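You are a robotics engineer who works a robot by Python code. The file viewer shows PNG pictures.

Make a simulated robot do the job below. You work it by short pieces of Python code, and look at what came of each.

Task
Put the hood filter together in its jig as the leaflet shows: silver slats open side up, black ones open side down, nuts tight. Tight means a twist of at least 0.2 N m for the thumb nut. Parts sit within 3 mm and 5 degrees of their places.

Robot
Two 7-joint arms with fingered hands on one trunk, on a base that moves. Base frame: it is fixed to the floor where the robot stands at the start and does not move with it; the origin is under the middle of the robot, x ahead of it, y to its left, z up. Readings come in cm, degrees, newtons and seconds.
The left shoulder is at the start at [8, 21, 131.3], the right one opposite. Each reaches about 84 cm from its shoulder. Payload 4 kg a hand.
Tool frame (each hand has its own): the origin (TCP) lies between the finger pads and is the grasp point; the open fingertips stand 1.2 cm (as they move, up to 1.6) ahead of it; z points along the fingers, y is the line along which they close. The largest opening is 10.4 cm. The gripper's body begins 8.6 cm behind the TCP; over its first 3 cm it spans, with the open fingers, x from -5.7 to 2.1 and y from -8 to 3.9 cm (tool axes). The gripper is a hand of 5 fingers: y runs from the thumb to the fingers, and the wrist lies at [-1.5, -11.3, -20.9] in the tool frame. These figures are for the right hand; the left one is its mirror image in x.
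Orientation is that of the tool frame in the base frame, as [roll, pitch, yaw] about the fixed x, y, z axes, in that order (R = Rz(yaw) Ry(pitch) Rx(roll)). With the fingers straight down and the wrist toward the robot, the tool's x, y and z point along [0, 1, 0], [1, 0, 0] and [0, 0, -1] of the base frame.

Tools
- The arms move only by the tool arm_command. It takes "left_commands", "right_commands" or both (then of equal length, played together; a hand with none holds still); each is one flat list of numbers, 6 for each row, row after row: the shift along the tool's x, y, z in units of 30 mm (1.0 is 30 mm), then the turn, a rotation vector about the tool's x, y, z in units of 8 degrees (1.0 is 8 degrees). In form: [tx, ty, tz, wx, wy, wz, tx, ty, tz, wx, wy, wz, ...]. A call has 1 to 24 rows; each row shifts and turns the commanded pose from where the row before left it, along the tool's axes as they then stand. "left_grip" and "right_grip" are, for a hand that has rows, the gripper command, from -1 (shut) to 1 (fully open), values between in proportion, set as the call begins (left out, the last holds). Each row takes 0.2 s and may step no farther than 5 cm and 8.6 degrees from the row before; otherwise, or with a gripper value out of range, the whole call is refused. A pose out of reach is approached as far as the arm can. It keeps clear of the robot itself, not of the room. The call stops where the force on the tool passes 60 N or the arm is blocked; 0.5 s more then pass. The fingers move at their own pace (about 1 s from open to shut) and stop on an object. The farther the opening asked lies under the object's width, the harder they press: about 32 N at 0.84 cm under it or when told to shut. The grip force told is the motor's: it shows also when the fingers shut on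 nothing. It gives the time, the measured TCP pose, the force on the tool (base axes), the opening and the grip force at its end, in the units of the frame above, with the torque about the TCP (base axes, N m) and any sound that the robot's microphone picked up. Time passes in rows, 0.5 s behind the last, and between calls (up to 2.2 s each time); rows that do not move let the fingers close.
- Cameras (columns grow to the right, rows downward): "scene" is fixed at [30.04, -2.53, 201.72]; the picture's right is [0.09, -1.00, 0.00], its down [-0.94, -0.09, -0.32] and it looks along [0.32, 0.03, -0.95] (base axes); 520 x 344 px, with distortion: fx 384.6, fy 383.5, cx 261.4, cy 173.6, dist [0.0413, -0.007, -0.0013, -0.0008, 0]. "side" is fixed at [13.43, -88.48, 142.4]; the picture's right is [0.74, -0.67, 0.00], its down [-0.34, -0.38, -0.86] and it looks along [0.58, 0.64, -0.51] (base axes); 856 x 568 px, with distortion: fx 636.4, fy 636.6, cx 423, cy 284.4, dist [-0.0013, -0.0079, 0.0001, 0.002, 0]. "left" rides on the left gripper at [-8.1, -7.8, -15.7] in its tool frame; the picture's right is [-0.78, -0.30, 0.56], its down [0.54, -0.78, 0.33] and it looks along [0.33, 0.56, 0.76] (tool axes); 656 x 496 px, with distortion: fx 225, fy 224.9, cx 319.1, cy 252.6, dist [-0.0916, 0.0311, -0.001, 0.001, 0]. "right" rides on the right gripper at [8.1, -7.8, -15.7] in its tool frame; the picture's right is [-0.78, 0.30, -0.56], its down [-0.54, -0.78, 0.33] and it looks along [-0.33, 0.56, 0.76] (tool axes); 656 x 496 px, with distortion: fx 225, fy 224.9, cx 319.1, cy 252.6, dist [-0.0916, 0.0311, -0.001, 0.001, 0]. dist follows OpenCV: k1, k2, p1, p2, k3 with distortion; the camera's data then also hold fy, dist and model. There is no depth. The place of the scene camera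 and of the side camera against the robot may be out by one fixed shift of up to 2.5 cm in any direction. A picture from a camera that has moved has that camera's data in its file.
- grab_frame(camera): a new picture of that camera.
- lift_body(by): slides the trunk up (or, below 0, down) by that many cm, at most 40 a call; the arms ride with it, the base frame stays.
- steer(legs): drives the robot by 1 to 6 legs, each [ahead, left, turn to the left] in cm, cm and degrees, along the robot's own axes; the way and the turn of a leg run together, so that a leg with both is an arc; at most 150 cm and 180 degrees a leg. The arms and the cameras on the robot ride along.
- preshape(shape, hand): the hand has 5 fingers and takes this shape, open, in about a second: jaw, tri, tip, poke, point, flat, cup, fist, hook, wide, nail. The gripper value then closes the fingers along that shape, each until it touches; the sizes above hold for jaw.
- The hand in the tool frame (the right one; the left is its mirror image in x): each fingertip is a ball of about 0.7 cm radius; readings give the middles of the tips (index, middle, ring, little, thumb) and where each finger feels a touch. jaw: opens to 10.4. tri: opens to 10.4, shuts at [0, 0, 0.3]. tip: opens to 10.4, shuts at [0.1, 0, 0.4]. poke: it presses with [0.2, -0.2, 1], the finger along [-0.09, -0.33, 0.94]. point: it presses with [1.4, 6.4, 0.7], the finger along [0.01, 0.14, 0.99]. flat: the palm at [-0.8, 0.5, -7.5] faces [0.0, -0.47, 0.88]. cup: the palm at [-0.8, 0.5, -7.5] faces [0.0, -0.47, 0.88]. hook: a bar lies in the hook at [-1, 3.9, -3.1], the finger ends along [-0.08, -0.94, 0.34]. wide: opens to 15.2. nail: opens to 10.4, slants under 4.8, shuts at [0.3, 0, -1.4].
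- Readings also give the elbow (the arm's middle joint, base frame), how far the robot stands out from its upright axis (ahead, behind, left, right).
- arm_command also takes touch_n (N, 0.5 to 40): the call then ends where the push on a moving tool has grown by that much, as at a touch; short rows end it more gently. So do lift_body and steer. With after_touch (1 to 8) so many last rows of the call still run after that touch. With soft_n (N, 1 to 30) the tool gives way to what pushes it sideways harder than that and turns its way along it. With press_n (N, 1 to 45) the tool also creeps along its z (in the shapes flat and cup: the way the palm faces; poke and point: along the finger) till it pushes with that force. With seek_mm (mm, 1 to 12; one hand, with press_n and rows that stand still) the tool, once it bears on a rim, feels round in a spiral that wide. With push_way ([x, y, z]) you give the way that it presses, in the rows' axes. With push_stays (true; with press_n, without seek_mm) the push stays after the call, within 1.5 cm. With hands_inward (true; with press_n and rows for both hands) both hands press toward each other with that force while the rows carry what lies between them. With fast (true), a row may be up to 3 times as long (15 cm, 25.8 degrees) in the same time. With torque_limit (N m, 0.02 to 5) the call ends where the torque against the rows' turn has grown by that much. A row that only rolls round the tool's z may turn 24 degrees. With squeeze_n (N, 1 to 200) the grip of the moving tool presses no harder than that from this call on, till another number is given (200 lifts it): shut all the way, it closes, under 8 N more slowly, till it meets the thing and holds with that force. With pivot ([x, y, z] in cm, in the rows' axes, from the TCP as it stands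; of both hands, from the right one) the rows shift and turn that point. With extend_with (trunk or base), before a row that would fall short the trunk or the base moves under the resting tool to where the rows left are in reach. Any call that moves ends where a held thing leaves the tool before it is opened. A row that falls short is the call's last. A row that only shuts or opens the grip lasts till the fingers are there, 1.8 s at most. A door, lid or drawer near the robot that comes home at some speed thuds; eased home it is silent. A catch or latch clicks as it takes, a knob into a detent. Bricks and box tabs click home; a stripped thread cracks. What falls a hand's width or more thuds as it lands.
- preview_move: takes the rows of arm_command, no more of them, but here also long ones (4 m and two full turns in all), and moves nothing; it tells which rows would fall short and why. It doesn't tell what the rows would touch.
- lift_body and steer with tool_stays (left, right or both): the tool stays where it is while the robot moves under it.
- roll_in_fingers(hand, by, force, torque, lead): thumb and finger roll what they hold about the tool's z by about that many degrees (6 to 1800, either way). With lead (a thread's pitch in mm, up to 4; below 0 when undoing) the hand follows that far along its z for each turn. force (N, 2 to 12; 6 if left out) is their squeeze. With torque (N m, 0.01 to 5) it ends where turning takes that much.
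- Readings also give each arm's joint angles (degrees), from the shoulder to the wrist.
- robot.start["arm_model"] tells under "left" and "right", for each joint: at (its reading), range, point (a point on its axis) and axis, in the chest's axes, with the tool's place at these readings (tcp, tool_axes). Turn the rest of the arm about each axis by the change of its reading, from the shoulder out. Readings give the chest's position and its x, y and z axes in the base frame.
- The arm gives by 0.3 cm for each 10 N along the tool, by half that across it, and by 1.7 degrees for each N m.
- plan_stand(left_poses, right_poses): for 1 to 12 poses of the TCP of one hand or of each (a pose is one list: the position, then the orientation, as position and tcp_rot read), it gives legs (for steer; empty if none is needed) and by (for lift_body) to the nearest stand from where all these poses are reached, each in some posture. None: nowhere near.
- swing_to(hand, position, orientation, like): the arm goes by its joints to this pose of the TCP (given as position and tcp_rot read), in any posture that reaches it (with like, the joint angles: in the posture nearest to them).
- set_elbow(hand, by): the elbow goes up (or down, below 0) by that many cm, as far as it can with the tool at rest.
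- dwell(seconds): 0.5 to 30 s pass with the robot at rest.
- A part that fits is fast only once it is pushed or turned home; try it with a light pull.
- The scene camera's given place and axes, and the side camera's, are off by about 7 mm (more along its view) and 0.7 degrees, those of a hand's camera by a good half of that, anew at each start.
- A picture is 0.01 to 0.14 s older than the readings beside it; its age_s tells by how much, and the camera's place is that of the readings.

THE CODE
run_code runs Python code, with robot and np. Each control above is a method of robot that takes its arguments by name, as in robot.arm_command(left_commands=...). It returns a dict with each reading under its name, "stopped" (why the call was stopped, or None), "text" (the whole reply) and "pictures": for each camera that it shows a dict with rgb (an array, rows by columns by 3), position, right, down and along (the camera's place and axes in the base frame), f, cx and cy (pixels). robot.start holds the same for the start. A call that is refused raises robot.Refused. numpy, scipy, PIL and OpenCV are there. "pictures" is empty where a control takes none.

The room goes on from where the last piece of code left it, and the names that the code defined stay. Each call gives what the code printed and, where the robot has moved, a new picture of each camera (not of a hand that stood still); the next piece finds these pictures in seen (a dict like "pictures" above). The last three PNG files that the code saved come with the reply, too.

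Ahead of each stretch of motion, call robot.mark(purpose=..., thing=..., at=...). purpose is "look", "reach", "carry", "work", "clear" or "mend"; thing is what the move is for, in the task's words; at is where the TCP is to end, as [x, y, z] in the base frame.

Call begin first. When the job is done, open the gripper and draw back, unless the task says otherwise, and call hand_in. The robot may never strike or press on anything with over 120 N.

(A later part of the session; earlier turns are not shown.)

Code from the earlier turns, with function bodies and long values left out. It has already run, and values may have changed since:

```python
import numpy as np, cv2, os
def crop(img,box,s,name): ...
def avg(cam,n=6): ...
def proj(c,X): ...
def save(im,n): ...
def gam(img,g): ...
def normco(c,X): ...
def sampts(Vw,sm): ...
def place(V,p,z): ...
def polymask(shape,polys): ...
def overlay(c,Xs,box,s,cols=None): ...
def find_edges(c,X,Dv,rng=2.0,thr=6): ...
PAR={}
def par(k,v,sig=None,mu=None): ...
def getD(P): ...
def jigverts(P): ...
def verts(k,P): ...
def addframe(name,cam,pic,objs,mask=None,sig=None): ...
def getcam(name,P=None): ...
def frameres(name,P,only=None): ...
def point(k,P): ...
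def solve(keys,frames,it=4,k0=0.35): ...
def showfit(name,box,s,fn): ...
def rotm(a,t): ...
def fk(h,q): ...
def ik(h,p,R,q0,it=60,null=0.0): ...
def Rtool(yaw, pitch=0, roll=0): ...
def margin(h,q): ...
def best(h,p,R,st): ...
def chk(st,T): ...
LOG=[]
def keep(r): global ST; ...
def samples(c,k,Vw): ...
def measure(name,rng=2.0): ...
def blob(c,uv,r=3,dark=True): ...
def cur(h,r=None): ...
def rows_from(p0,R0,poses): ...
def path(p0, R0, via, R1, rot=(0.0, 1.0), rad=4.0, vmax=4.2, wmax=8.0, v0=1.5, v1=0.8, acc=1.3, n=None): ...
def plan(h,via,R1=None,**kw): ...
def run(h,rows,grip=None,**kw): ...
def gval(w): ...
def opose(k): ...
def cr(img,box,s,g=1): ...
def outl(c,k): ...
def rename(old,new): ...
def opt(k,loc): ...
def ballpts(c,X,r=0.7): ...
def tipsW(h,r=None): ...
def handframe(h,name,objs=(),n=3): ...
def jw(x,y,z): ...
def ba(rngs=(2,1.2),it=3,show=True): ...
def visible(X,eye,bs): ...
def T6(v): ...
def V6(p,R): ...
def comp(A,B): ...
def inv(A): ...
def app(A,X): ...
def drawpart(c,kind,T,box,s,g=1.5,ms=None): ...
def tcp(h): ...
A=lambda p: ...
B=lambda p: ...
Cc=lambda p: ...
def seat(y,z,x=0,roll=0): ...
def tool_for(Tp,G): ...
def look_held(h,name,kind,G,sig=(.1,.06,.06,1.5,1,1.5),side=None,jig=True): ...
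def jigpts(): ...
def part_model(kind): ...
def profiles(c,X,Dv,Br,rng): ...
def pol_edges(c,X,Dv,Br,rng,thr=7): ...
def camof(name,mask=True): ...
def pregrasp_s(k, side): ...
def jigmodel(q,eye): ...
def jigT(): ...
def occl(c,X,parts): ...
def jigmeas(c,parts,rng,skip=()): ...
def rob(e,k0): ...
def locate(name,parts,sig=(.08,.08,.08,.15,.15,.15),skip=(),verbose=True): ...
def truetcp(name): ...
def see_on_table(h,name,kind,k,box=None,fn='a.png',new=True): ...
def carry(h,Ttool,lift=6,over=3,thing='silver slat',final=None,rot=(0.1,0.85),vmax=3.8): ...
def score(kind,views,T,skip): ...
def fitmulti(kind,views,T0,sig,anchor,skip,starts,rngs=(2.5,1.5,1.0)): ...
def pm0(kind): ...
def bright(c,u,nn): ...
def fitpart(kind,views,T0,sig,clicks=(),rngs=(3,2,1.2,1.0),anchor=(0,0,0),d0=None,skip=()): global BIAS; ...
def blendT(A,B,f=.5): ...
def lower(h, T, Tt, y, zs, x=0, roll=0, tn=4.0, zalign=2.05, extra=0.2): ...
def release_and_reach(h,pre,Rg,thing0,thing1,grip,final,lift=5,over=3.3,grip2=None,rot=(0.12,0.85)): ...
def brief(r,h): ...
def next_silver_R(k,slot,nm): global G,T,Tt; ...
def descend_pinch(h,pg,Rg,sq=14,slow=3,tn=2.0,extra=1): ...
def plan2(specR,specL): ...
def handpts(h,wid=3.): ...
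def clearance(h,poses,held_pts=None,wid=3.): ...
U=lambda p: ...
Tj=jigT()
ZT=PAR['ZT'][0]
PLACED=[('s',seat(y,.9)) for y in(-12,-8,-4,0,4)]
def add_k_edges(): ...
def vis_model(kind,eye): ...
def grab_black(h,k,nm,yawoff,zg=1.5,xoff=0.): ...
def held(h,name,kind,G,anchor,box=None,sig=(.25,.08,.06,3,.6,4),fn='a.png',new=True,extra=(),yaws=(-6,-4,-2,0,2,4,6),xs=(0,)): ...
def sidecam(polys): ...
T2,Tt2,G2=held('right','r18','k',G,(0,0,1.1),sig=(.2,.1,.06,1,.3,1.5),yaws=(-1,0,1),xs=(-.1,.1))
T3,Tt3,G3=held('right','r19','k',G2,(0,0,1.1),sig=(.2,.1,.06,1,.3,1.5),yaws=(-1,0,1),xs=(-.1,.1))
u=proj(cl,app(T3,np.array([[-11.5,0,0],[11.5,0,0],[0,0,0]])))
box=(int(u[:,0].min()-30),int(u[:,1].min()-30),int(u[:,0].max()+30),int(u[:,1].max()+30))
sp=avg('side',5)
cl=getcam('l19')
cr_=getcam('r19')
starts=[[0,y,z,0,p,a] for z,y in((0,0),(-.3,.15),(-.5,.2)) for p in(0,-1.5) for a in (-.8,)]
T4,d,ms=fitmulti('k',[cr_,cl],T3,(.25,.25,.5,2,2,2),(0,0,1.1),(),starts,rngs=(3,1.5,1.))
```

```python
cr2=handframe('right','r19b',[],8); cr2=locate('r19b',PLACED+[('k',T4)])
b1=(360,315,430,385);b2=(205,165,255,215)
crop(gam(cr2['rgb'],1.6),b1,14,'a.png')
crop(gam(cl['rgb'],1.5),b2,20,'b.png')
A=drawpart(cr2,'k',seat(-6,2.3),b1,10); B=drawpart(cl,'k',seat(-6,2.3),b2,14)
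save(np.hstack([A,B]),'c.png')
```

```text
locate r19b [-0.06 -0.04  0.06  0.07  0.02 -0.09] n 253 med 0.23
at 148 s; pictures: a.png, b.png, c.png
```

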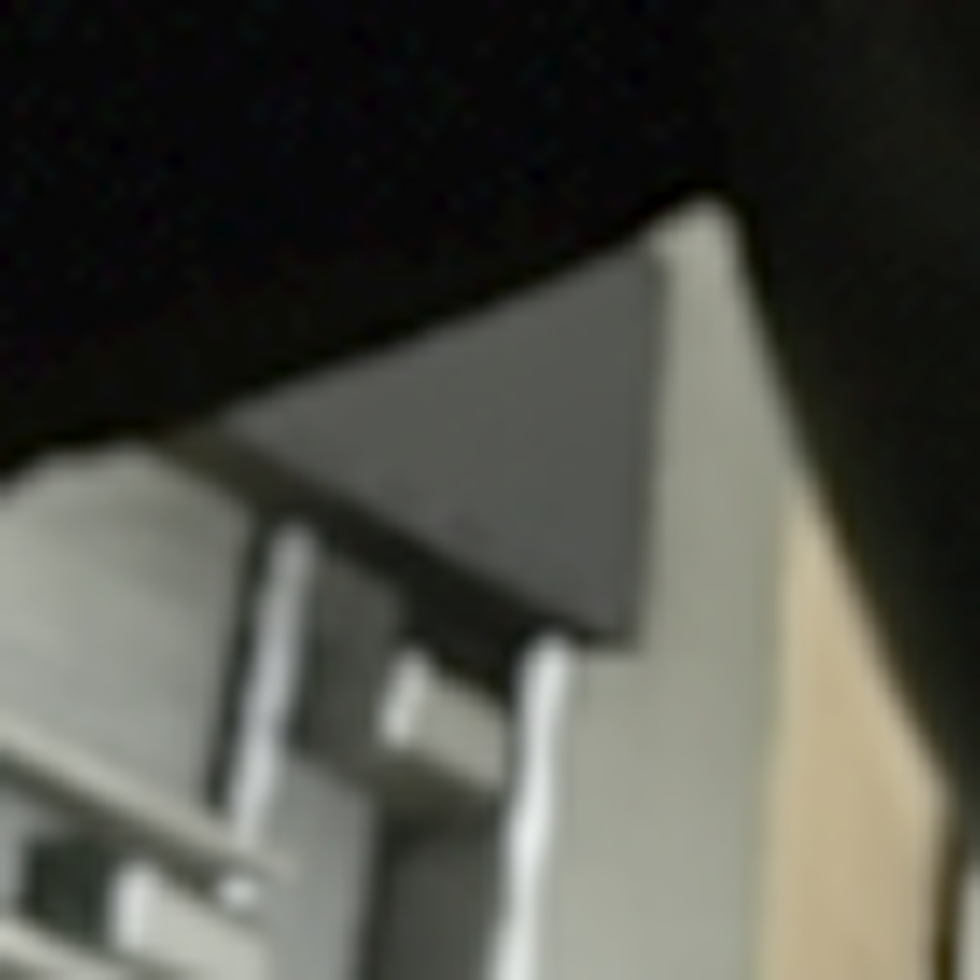

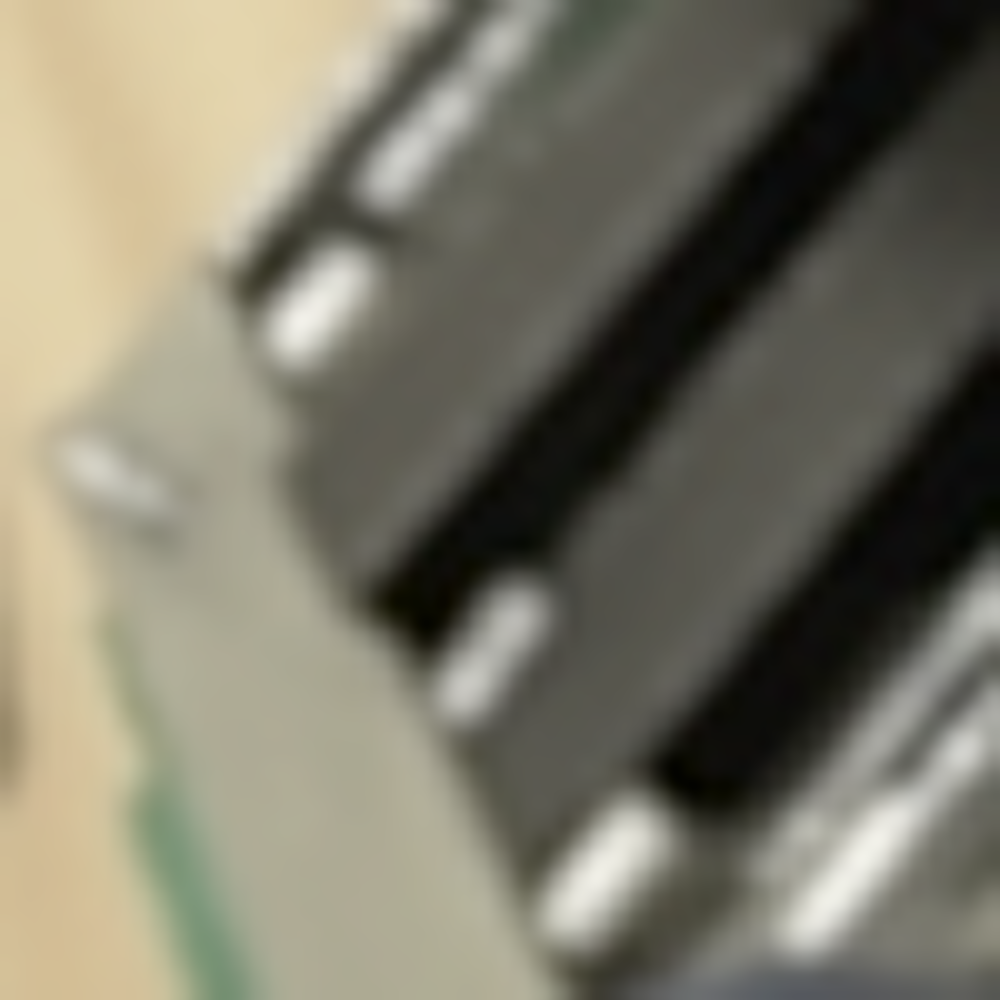

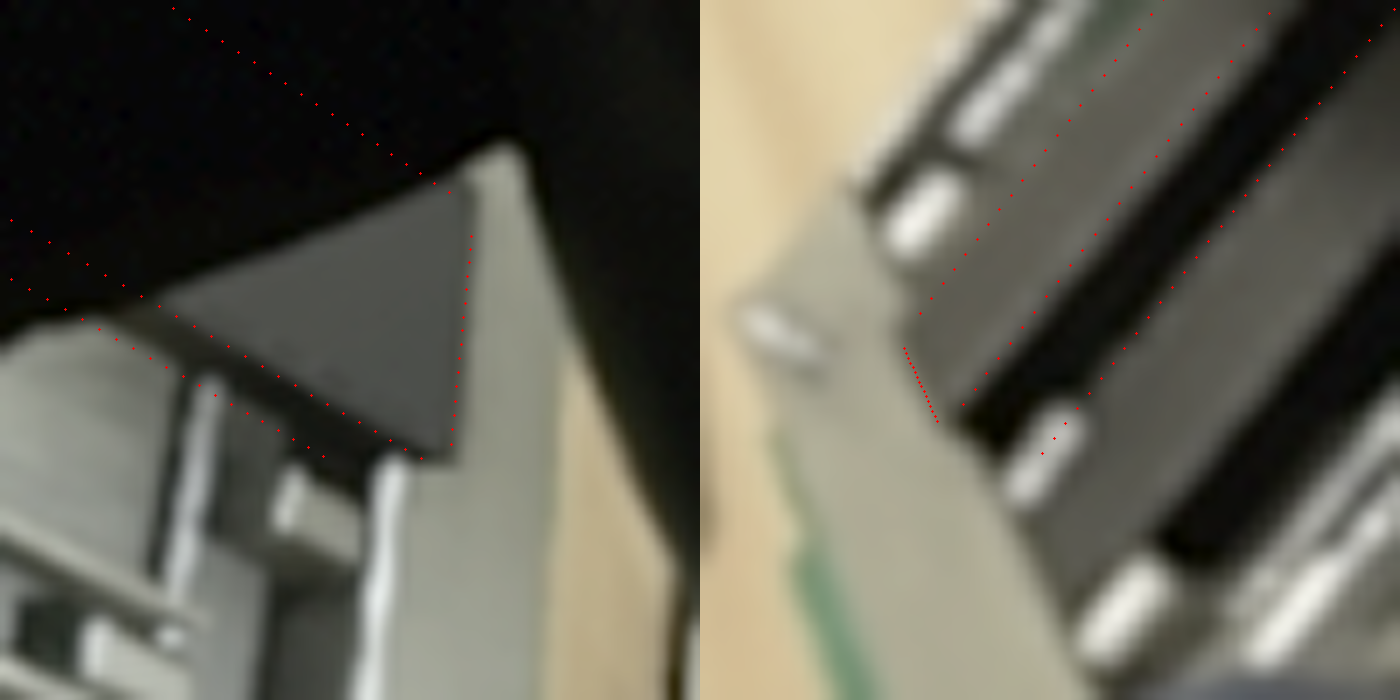

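```python
robot.mark(purpose='clear',thing='black slat',at=[61.85,-15.47,88.7])
r=run('right',[0]*6,gval(3.3))
cr2=handframe('right','r20',[],3); cr2=locate('r20',PLACED+[('k',seat(-6,1.48))])
cl=handframe('left','l20',[],3); cl=locate('l20',PLACED+[('k',seat(-6,1.48))])
T5,d,ms=fitmulti('k',[cr2,cl],seat(-6,1.48),(.2,.2,.4,2,2,1),(0,0,1.1),(),[[0,0,z,0,0,0] for z in(0,.4)],rngs=(2,1.5,1.))
print(V6(*comp(inv(Tj),T5)))
save(drawpart(cl,'k',T5,box,7),'a.png');save(drawpart(cr2,'k',T5,(160,175,420,385),5),'b.png')
```

```text
t 149.0 right [ 61.77 -15.49  88.7 ] [179.2, 1.2, 178.8] F [-0.4, -2.0, 4.4] w 3.15 gf 0.1 q [ 28  28 -80  91  50 -65 -40] | stop: 
      ['right_mean force: [-0.31, -2.39, 1.07]', 'right_touch: [[0.5, 2.2, 0.99], [-1.03, 2.35, 1.07], -, -, -]']
locate r20 [-0.11 -0.05  0.09  0.06  0.05 -0.04] n 254 med 0.2
locate l20 [-0.08 -0.09  0.12 -0.    0.09 -0.12] n 165 med 0.19
  scores [(1192, np.float64(-0.2)), (1085, np.float64(0.2))]
[-0.08 -6.09  1.56 -2.76  0.16 -0.23]
at 149 s; pictures: scene, right, side, a.png, b.png
```

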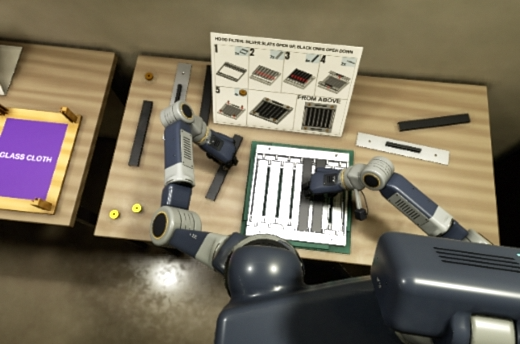

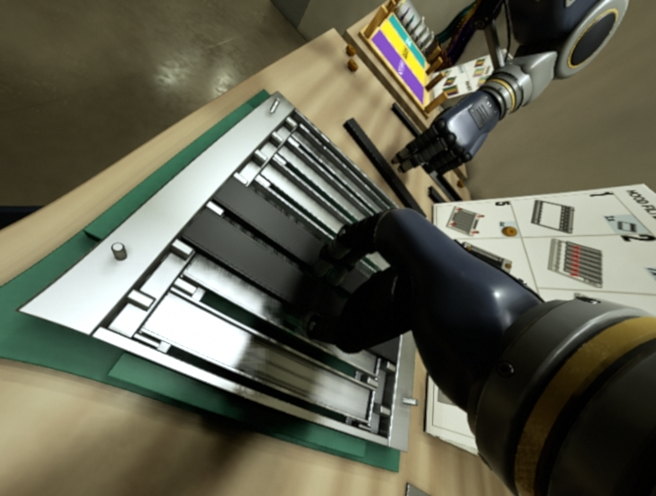

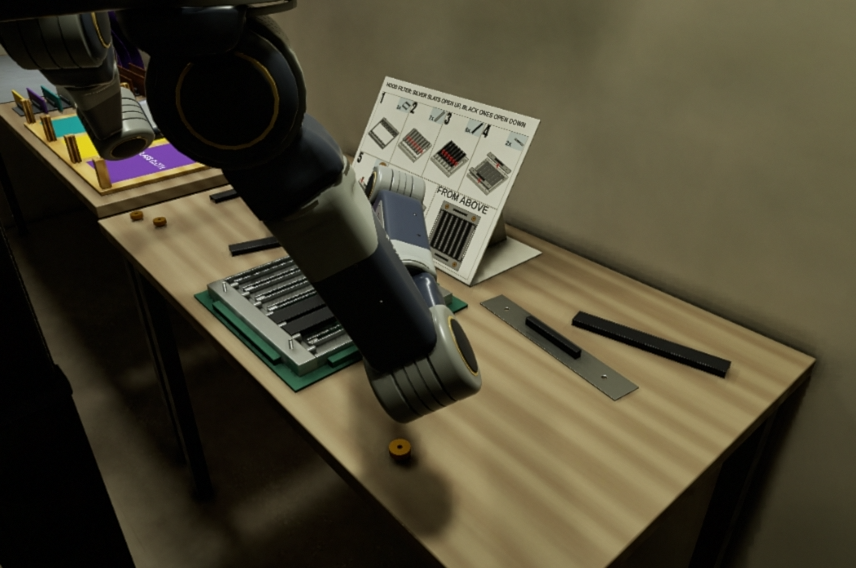

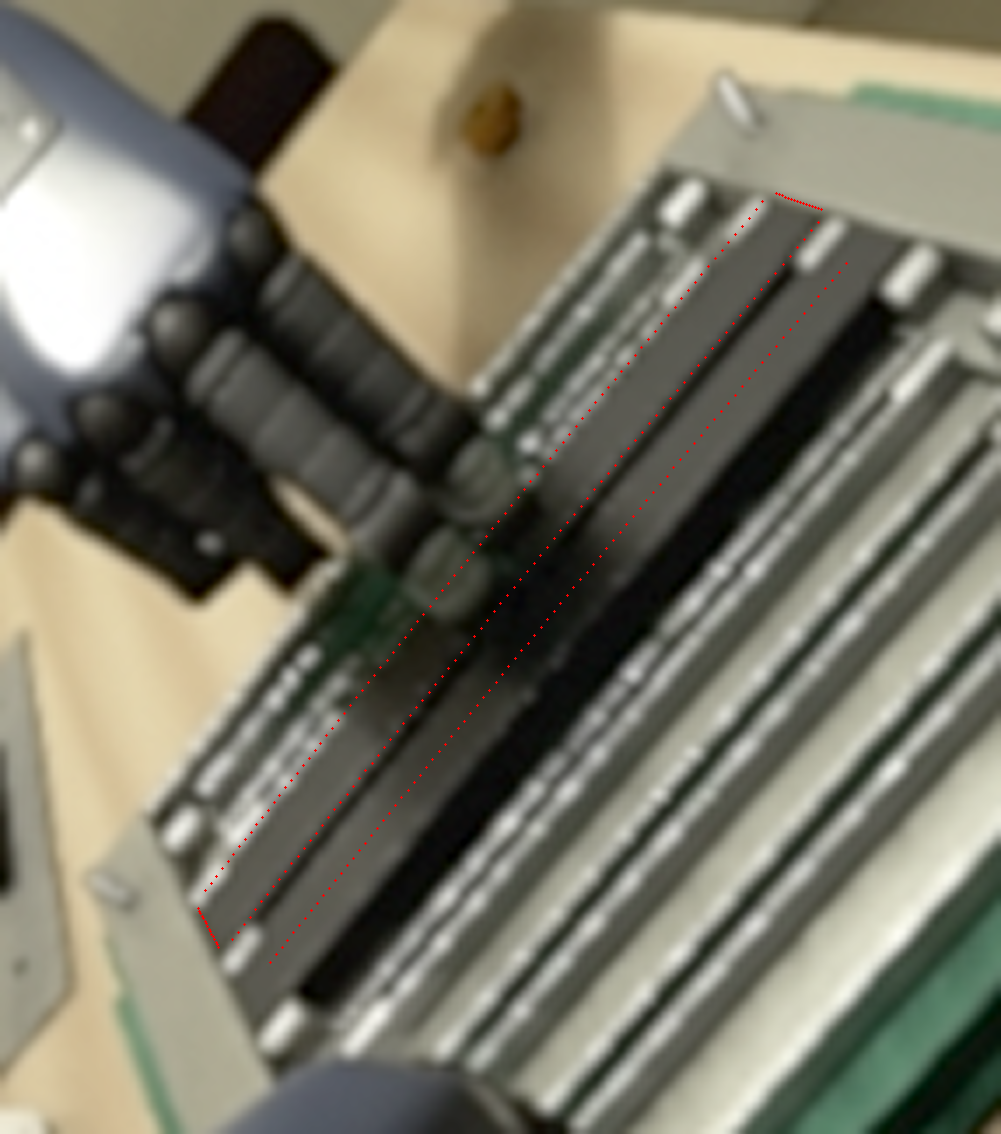

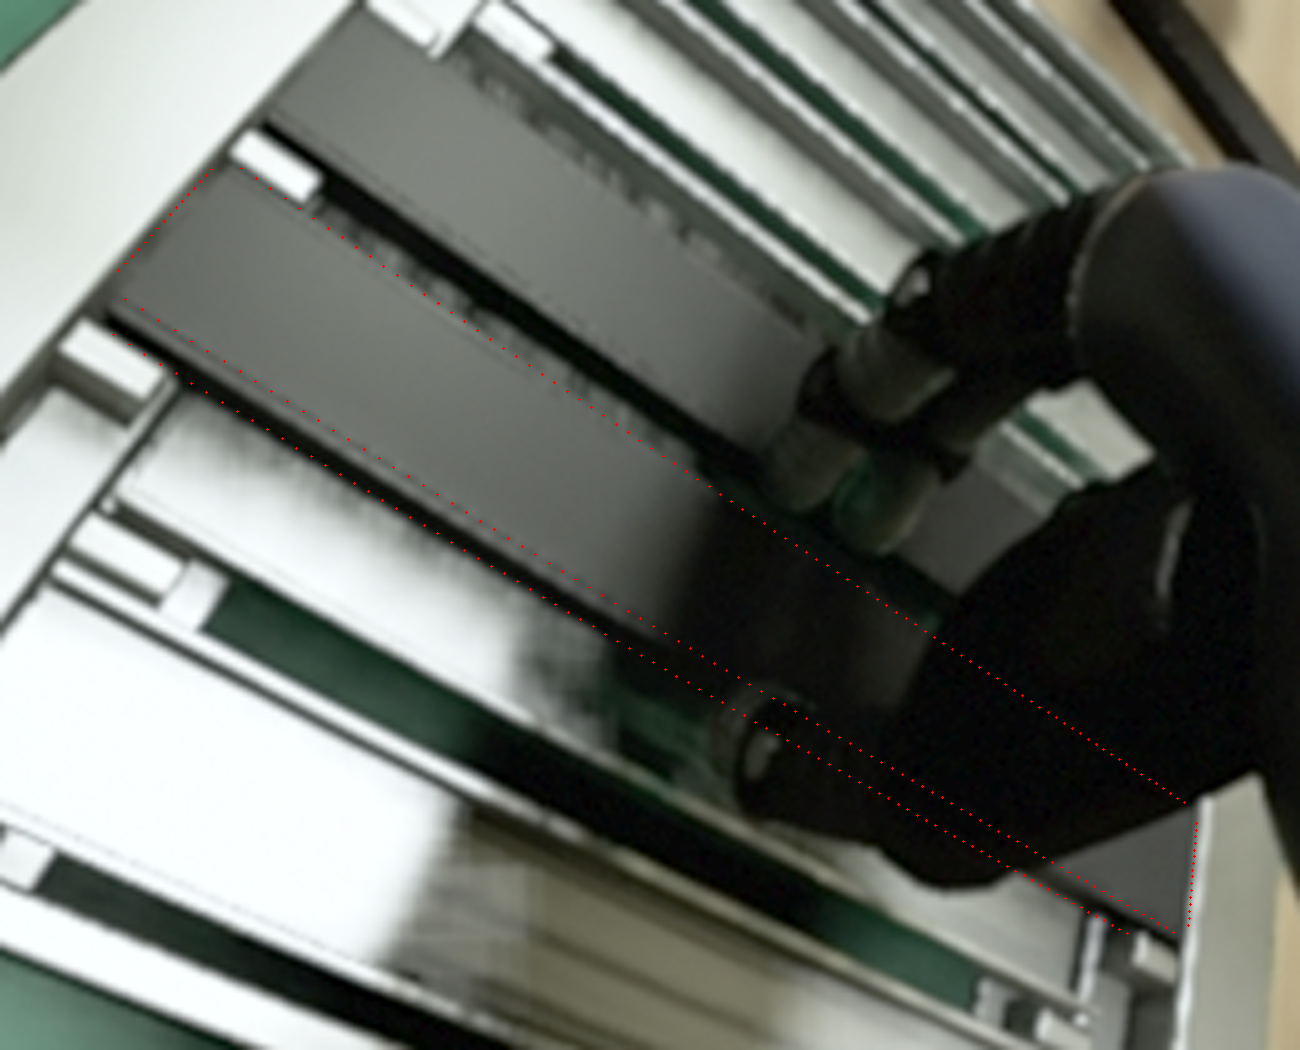

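```python
PLACED.append(('k',seat(-6,1.48)))
stA=(25.95,-22.34,0.4,131.3)
chk(stA,[('right','k2',[90.1,-52.4,86.5],101.9),('right','k2pre',[90.1,-52.4,92],101.9)])
pre=np.array([PAR['k2'][0],PAR['k2'][1],ZT+3.9]);Rg=Rtool(PAR['k2'][2])
p0,R0=cur('right')
poses=path(p0,R0,[p0+[0,0,5],pre+[0,0,3.3],pre],Rg,rot=(0.12,.85),rad=[3.3,3],v0=.7,vmax=4)
print(len(poses),clearance('right',poses))
rows=rows_from(p0,R0,poses)
pv=robot.preview_move(right_commands=rows);print(pv['text'][:600])
```

```text
(25.95, -22.34, 0.4, 131.3)
  right k2 (101.9,) err 0.0 margin 48 [ 40.  47. -59.  50.  48. -45. -14.] [ 49. -58. 110.]
  right k2pre (101.9,) err 0.0 margin 56 [ 43.  51. -60.  58.  47. -53.  -9.] [ 49. -60. 111.]
16 10.4
every row is in reach
right fingertips at the last pose, as now bent (base frame): [[92.1, -51.0, 88.4], [92.5, -52.8, 88.3], [90.3, -54.9, 95.2], [90.5, -56.0, 95.8], [87.8, -52.9, 88.4]]
at 149 s; pictures: scene, side
```

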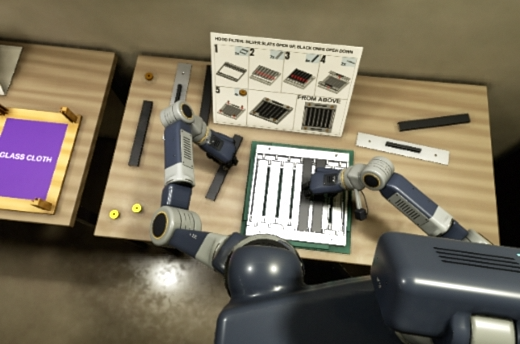

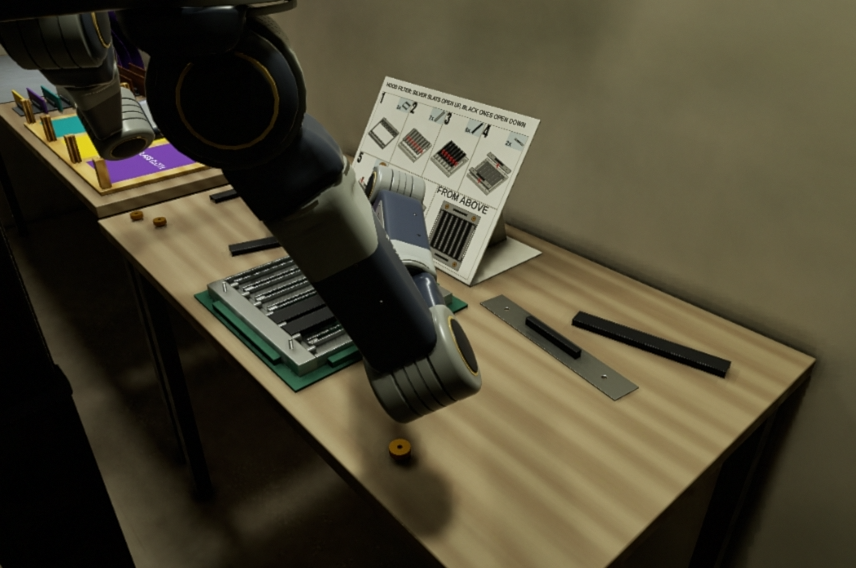

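```python
def descend_pinch(h,pg,Rg,sq=14,slow=3,tn=2.0,extra=1,grip=None):
    p0,R0=cur(h)
    poses=path(p0,R0,[pg+[0,0,0.1*slow]],Rg,vmax=0.5,v0=.5,v1=.3,rot=(0,.7))
    for i,(p,R) in enumerate(poses):
        f=min(1,(i+1)/2); p[:2]=p0[:2]+f*(pg[:2]-p0[:2])
    poses+=[(pg+[0,0,0.1*i],Rg) for i in range(slow-1,-1-extra,-1)]
    r=run(h,rows_from(p0,R0,poses),grip,touch_n=tn)
    if r[h+'_position'][2]>pg[2]+0.25: print('STOPPED HIGH'); return False
    r=run(h,[0]*6,-1,squeeze_n=sq); return True
def grab_black(h,k,nm,yawoff,zg=1.5,xoff=0.,new=True):
    T,d,n=see_on_table(h,nm,'k',k,(150,185,420,400) if h=='right' else (220,185,490,400),'b.png',new=new)
    if n<80 or abs(d[:2]).max()>0.45: print('CHECK'); return None
    pg=app(T,[xoff,0,zg]);Rg=Rtool(yawoff+V6(*T)[5])
    if not descend_pinch(h,pg,Rg,sq=12,extra=0,grip=gval(3.7)): return None
    print(ST[h+'_fingertips'])
    c=handframe(h,nm+'g',[],2)
    T,d,dc,ms=fitpart('k',[c],T,[.2,.2,.03,.1,.05,2]);Gk=comp(inv(cur(h)),T);print('in hand',V6(*Gk))
    return Gk
robot.mark(purpose='reach',thing='black slat',at=[90.1,-52.4,86.5])
r=run('right',rows)
PAR['k2']=np.array([PAR['k2'][0],PAR['k2'][1],PAR['k2'][2]-180])
T,d,n=see_on_table('right','r21','k','k2',(150,185,420,400),'b.png')
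```

```text
t 152.7 right [ 90.14 -52.3   88.81] [-179.8, -0.1, 101.9] F [1.0, 0.0, -1.0] w 3.21 gf 0.1 q [ 40  46 -53  54  44 -51 -14] | stop: 
seen k2 [-0.15 -0.15  0.01  0.01 -0.    0.05] [ 90.05 -52.18  84.99   0.01  -0.   -77.84] n 121
at 153 s; pictures: scene, right, side, b.png
```

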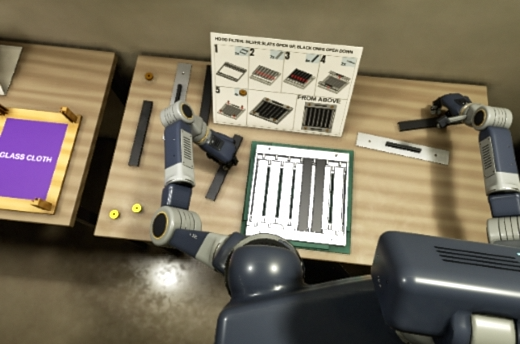

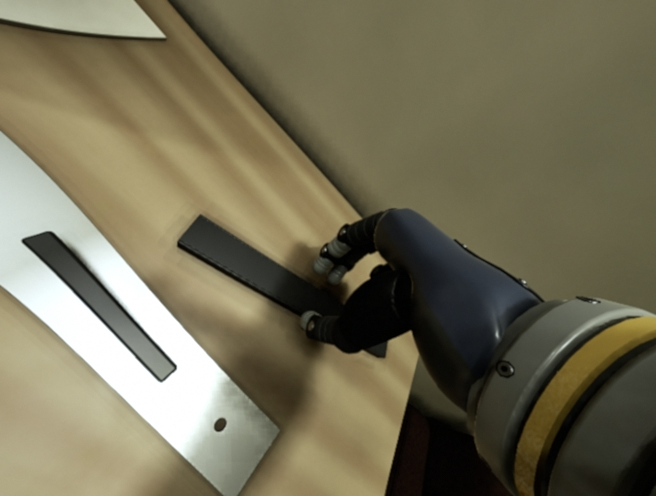

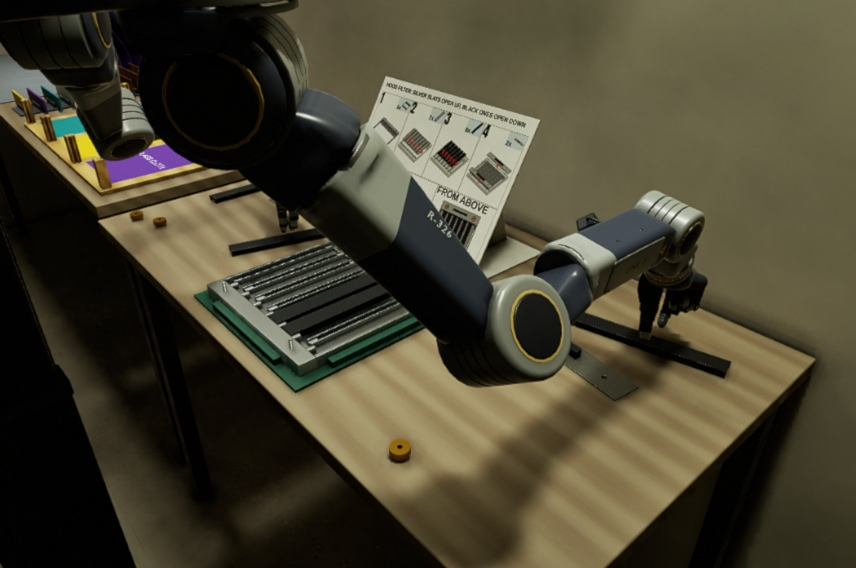

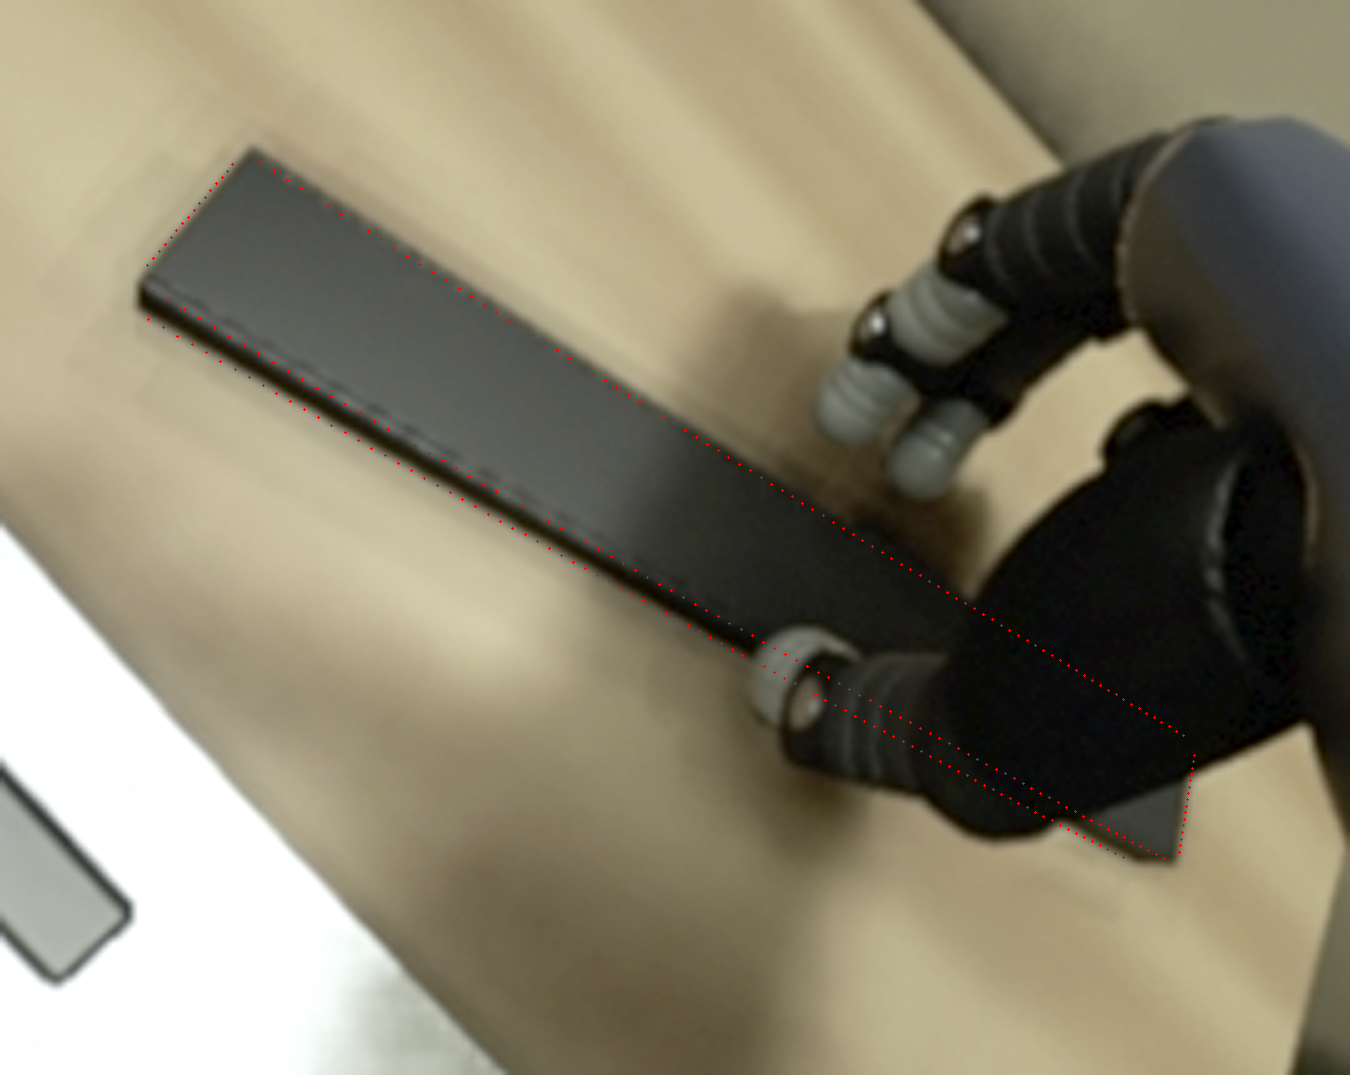

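```python
Gk=grab_black('right','k2','r21',180,zg=1.47,new=False)
if Gk is not None:
    Tt_=tool_for(seat(-10,3.4),Gk); print(V6(*Tt_))
    p0,R0=cur('right');tgt,Rg=Tt_
    poses=path(p0,R0,[p0+[0,0,6.5],np.array([71,-40,93.5]),tgt+[0,0,3.3],tgt],Rg,rot=(0.15,.85),rad=[4.5,10,3],v0=.7,v1=.6,vmax=3.8)
    hp=app(Gk,np.array([[x,y,z] for x in(-11.5,-6,0,6,11.5) for y in(-1.4,1.4) for z in (0,1.2)]))
    print(len(poses),clearance('right',poses,hp))
```

```text
seen k2 [-0.15 -0.15  0.01  0.01 -0.    0.05] [ 90.05 -52.18  84.99   0.01  -0.   -77.84] n 121
t 154.7 right [ 90.13 -52.09  86.4 ] [-179.8, -0.1, 101.9] F [0.1, -0.4, 0.0] w 3.52 gf 0.0 q [ 38  45 -52  51  44 -48 -16] | stop: 
t 155.6 right [ 90.14 -52.09  86.4 ] [-179.8, -0.1, 101.9] F [0.2, 0.0, 0.3] w 2.73 gf 11.8 q [ 38  45 -52  51  44 -48 -16] | stop: 
      ['right_mean force: [0.14, -0.08, 0.28]', 'right_touch: [[0.84, 1.46, 0.41], [-0.87, 1.44, 0.41], -, -, [-0.04, -1.48, 0.34]]']
[[0.85, 2.08, 0.42], [-0.91, 1.96, 0.37], [-2.52, -0.72, -5.65], [-3.64, -0.81, -6.16], [0.07, -2.16, 0.22]]
in hand [  -0.02   -0.36    1.41 -179.79    0.11  179.9 ]
[  61.81  -19.31   89.79 -179.79   -0.11  178.53]
17 9.5
at 156 s; pictures: scene, right, side, b.png
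```

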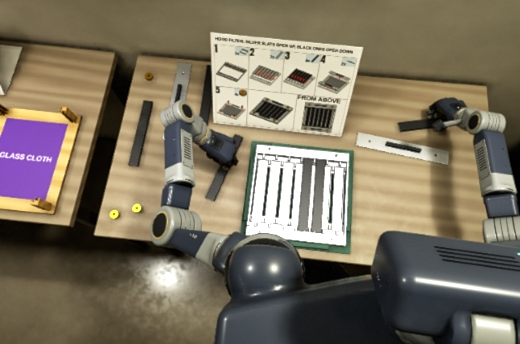

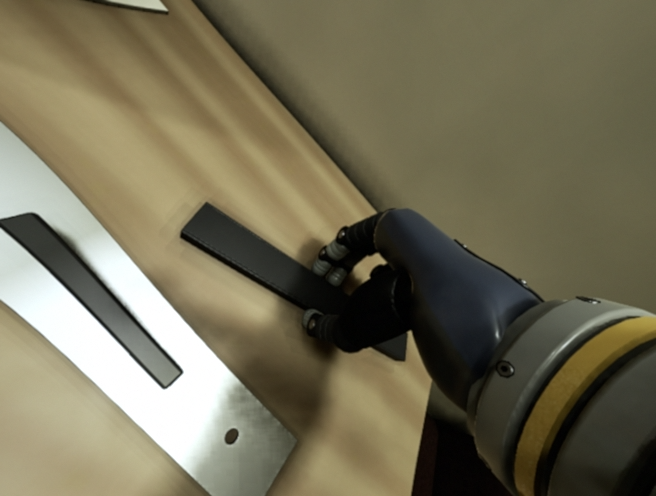

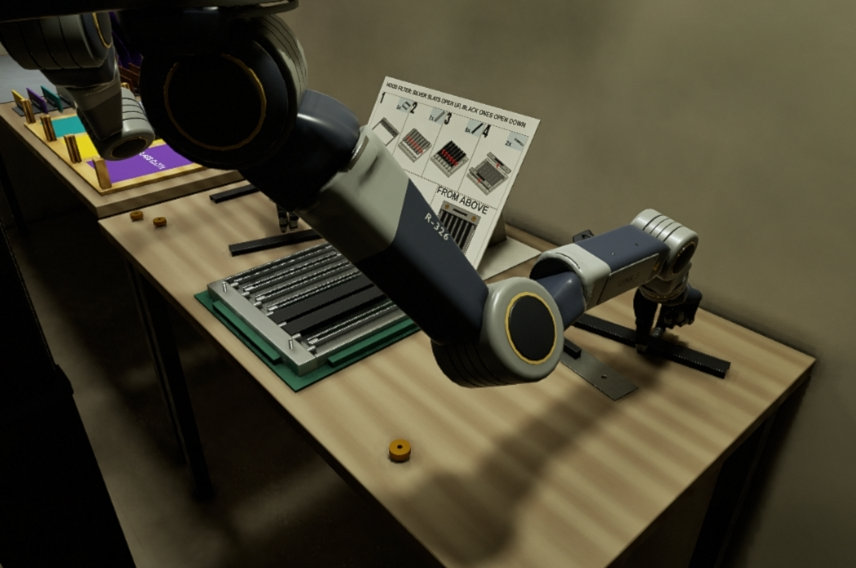

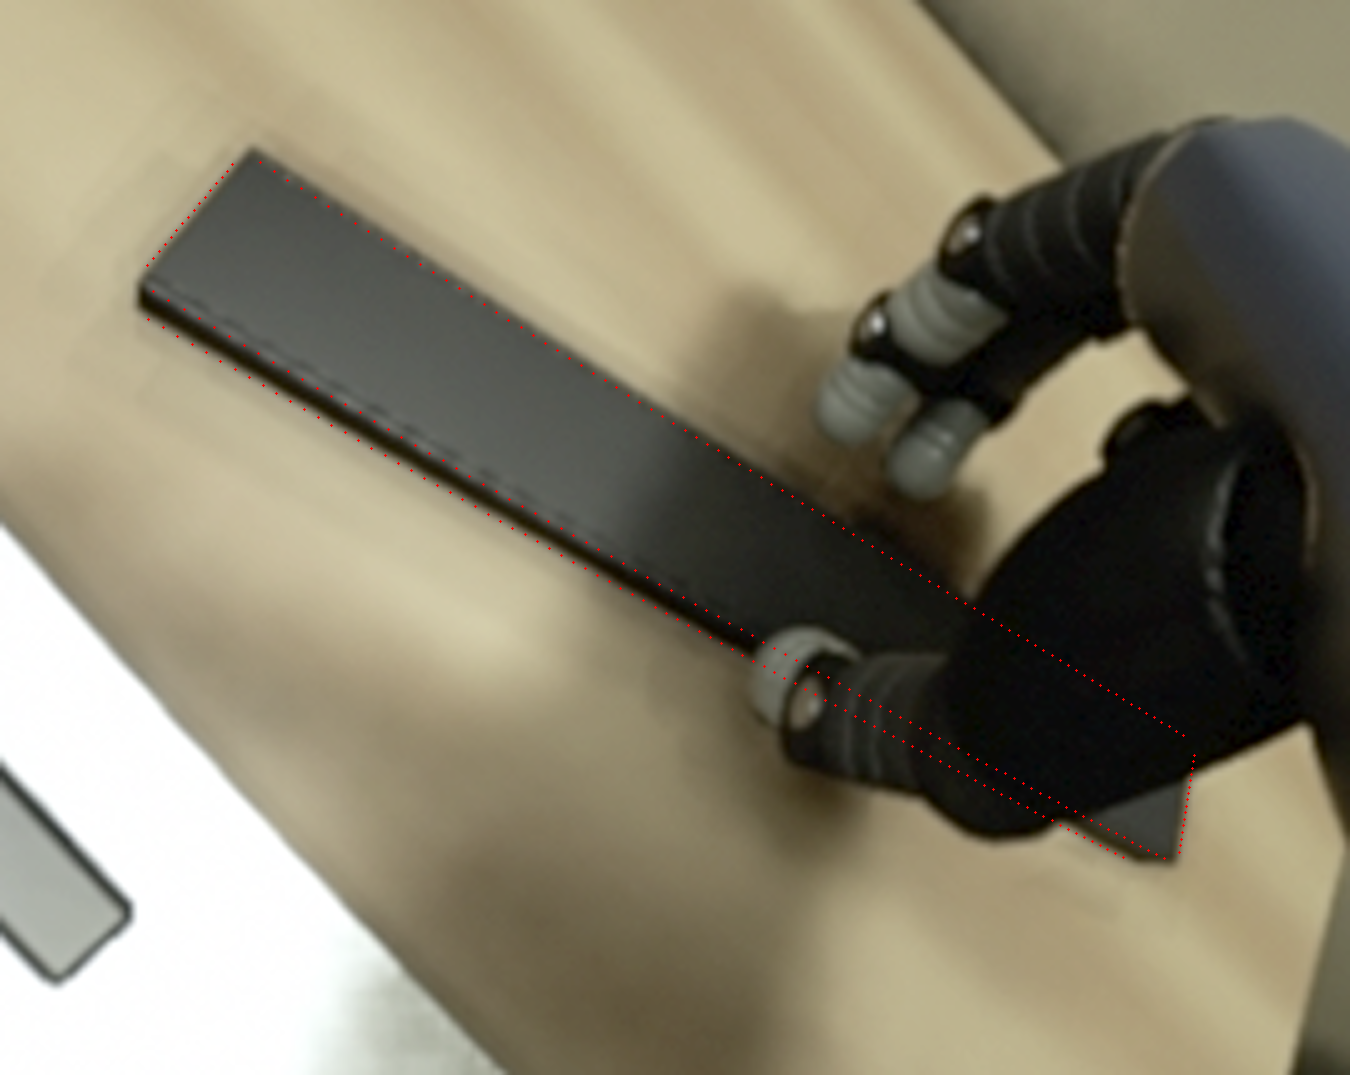

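```python
robot.mark(purpose='carry',thing='black slat',at=[61.8,-19.3,88.7])
r=run('right',rows_from(p0,R0,poses))
def held2(h,name,kind,G,sig=(.25,.12,.1,1.5,.7,3),yaws=(-2,0,2),xs=(0,),other=True,side=None):
    o='left' if h=='right' else 'right'; ex_=[]
    Tn=comp(cur(h),G)
    if other:
        handframe(o,name+'o',[],3); co=locate(name+'o',PLACED+[(kind,Tn)]); ex_.append(co)
    if side is not None: ex_.append(side)
    T,Tt,G2=held(h,name,kind,G,(0,0,1.1),sig=sig,extra=ex_,yaws=yaws,xs=xs)
    ims=[]
    for c in ex_:
        u=proj(c,app(T,np.array([[-11.5,0,0],[11.5,0,0],[0,0,0]])))
        bx=(max(0,int(u[:,0].min()-25)),max(0,int(u[:,1].min()-25)),int(u[:,0].max()+25),int(u[:,1].max()+25))
        ims.append(drawpart(c,kind,T,bx,7))
    for im,fn in zip(ims,('b.png','c.png')): save(im,fn)
    return T,Tt,G2
T,Tt,G=held2('right','r22','k',Gk)
```

```text
t 159.6 right [ 61.6  -19.62  89.53] [-179.7, 0.1, 178.9] F [0.3, 0.4, -0.8] w 2.46 gf 12.0 q [ 38  25 -80  96  50 -73 -46] | stop: 
      ['right_touch: [[0.95, 1.51, 0.39], [-0.85, 1.57, 0.45], -, -, [-0.04, -1.55, 0.27]]']
locate r22o [-0.03 -0.06  0.09  0.03  0.05 -0.07] n 121 med 0.18
locate r22 [-0.08  0.05 -0.   -0.07 -0.05 -0.03] n 218 med 0.13
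  scores [(1803, np.float64(-1.6)), (1692, np.float64(-0.2)), (1601, np.float64(1.6))]
held [-0.04  0.27  0.06 -2.58  0.09 -1.61] in jig [ -0.28 -10.19   3.13  -2.76  -0.16  -1.25] n [93, 263] ends [32, 32] [0.1  0.18 0.04 0.05]
at 160 s; pictures: scene, right, side, a.png, b.png
```

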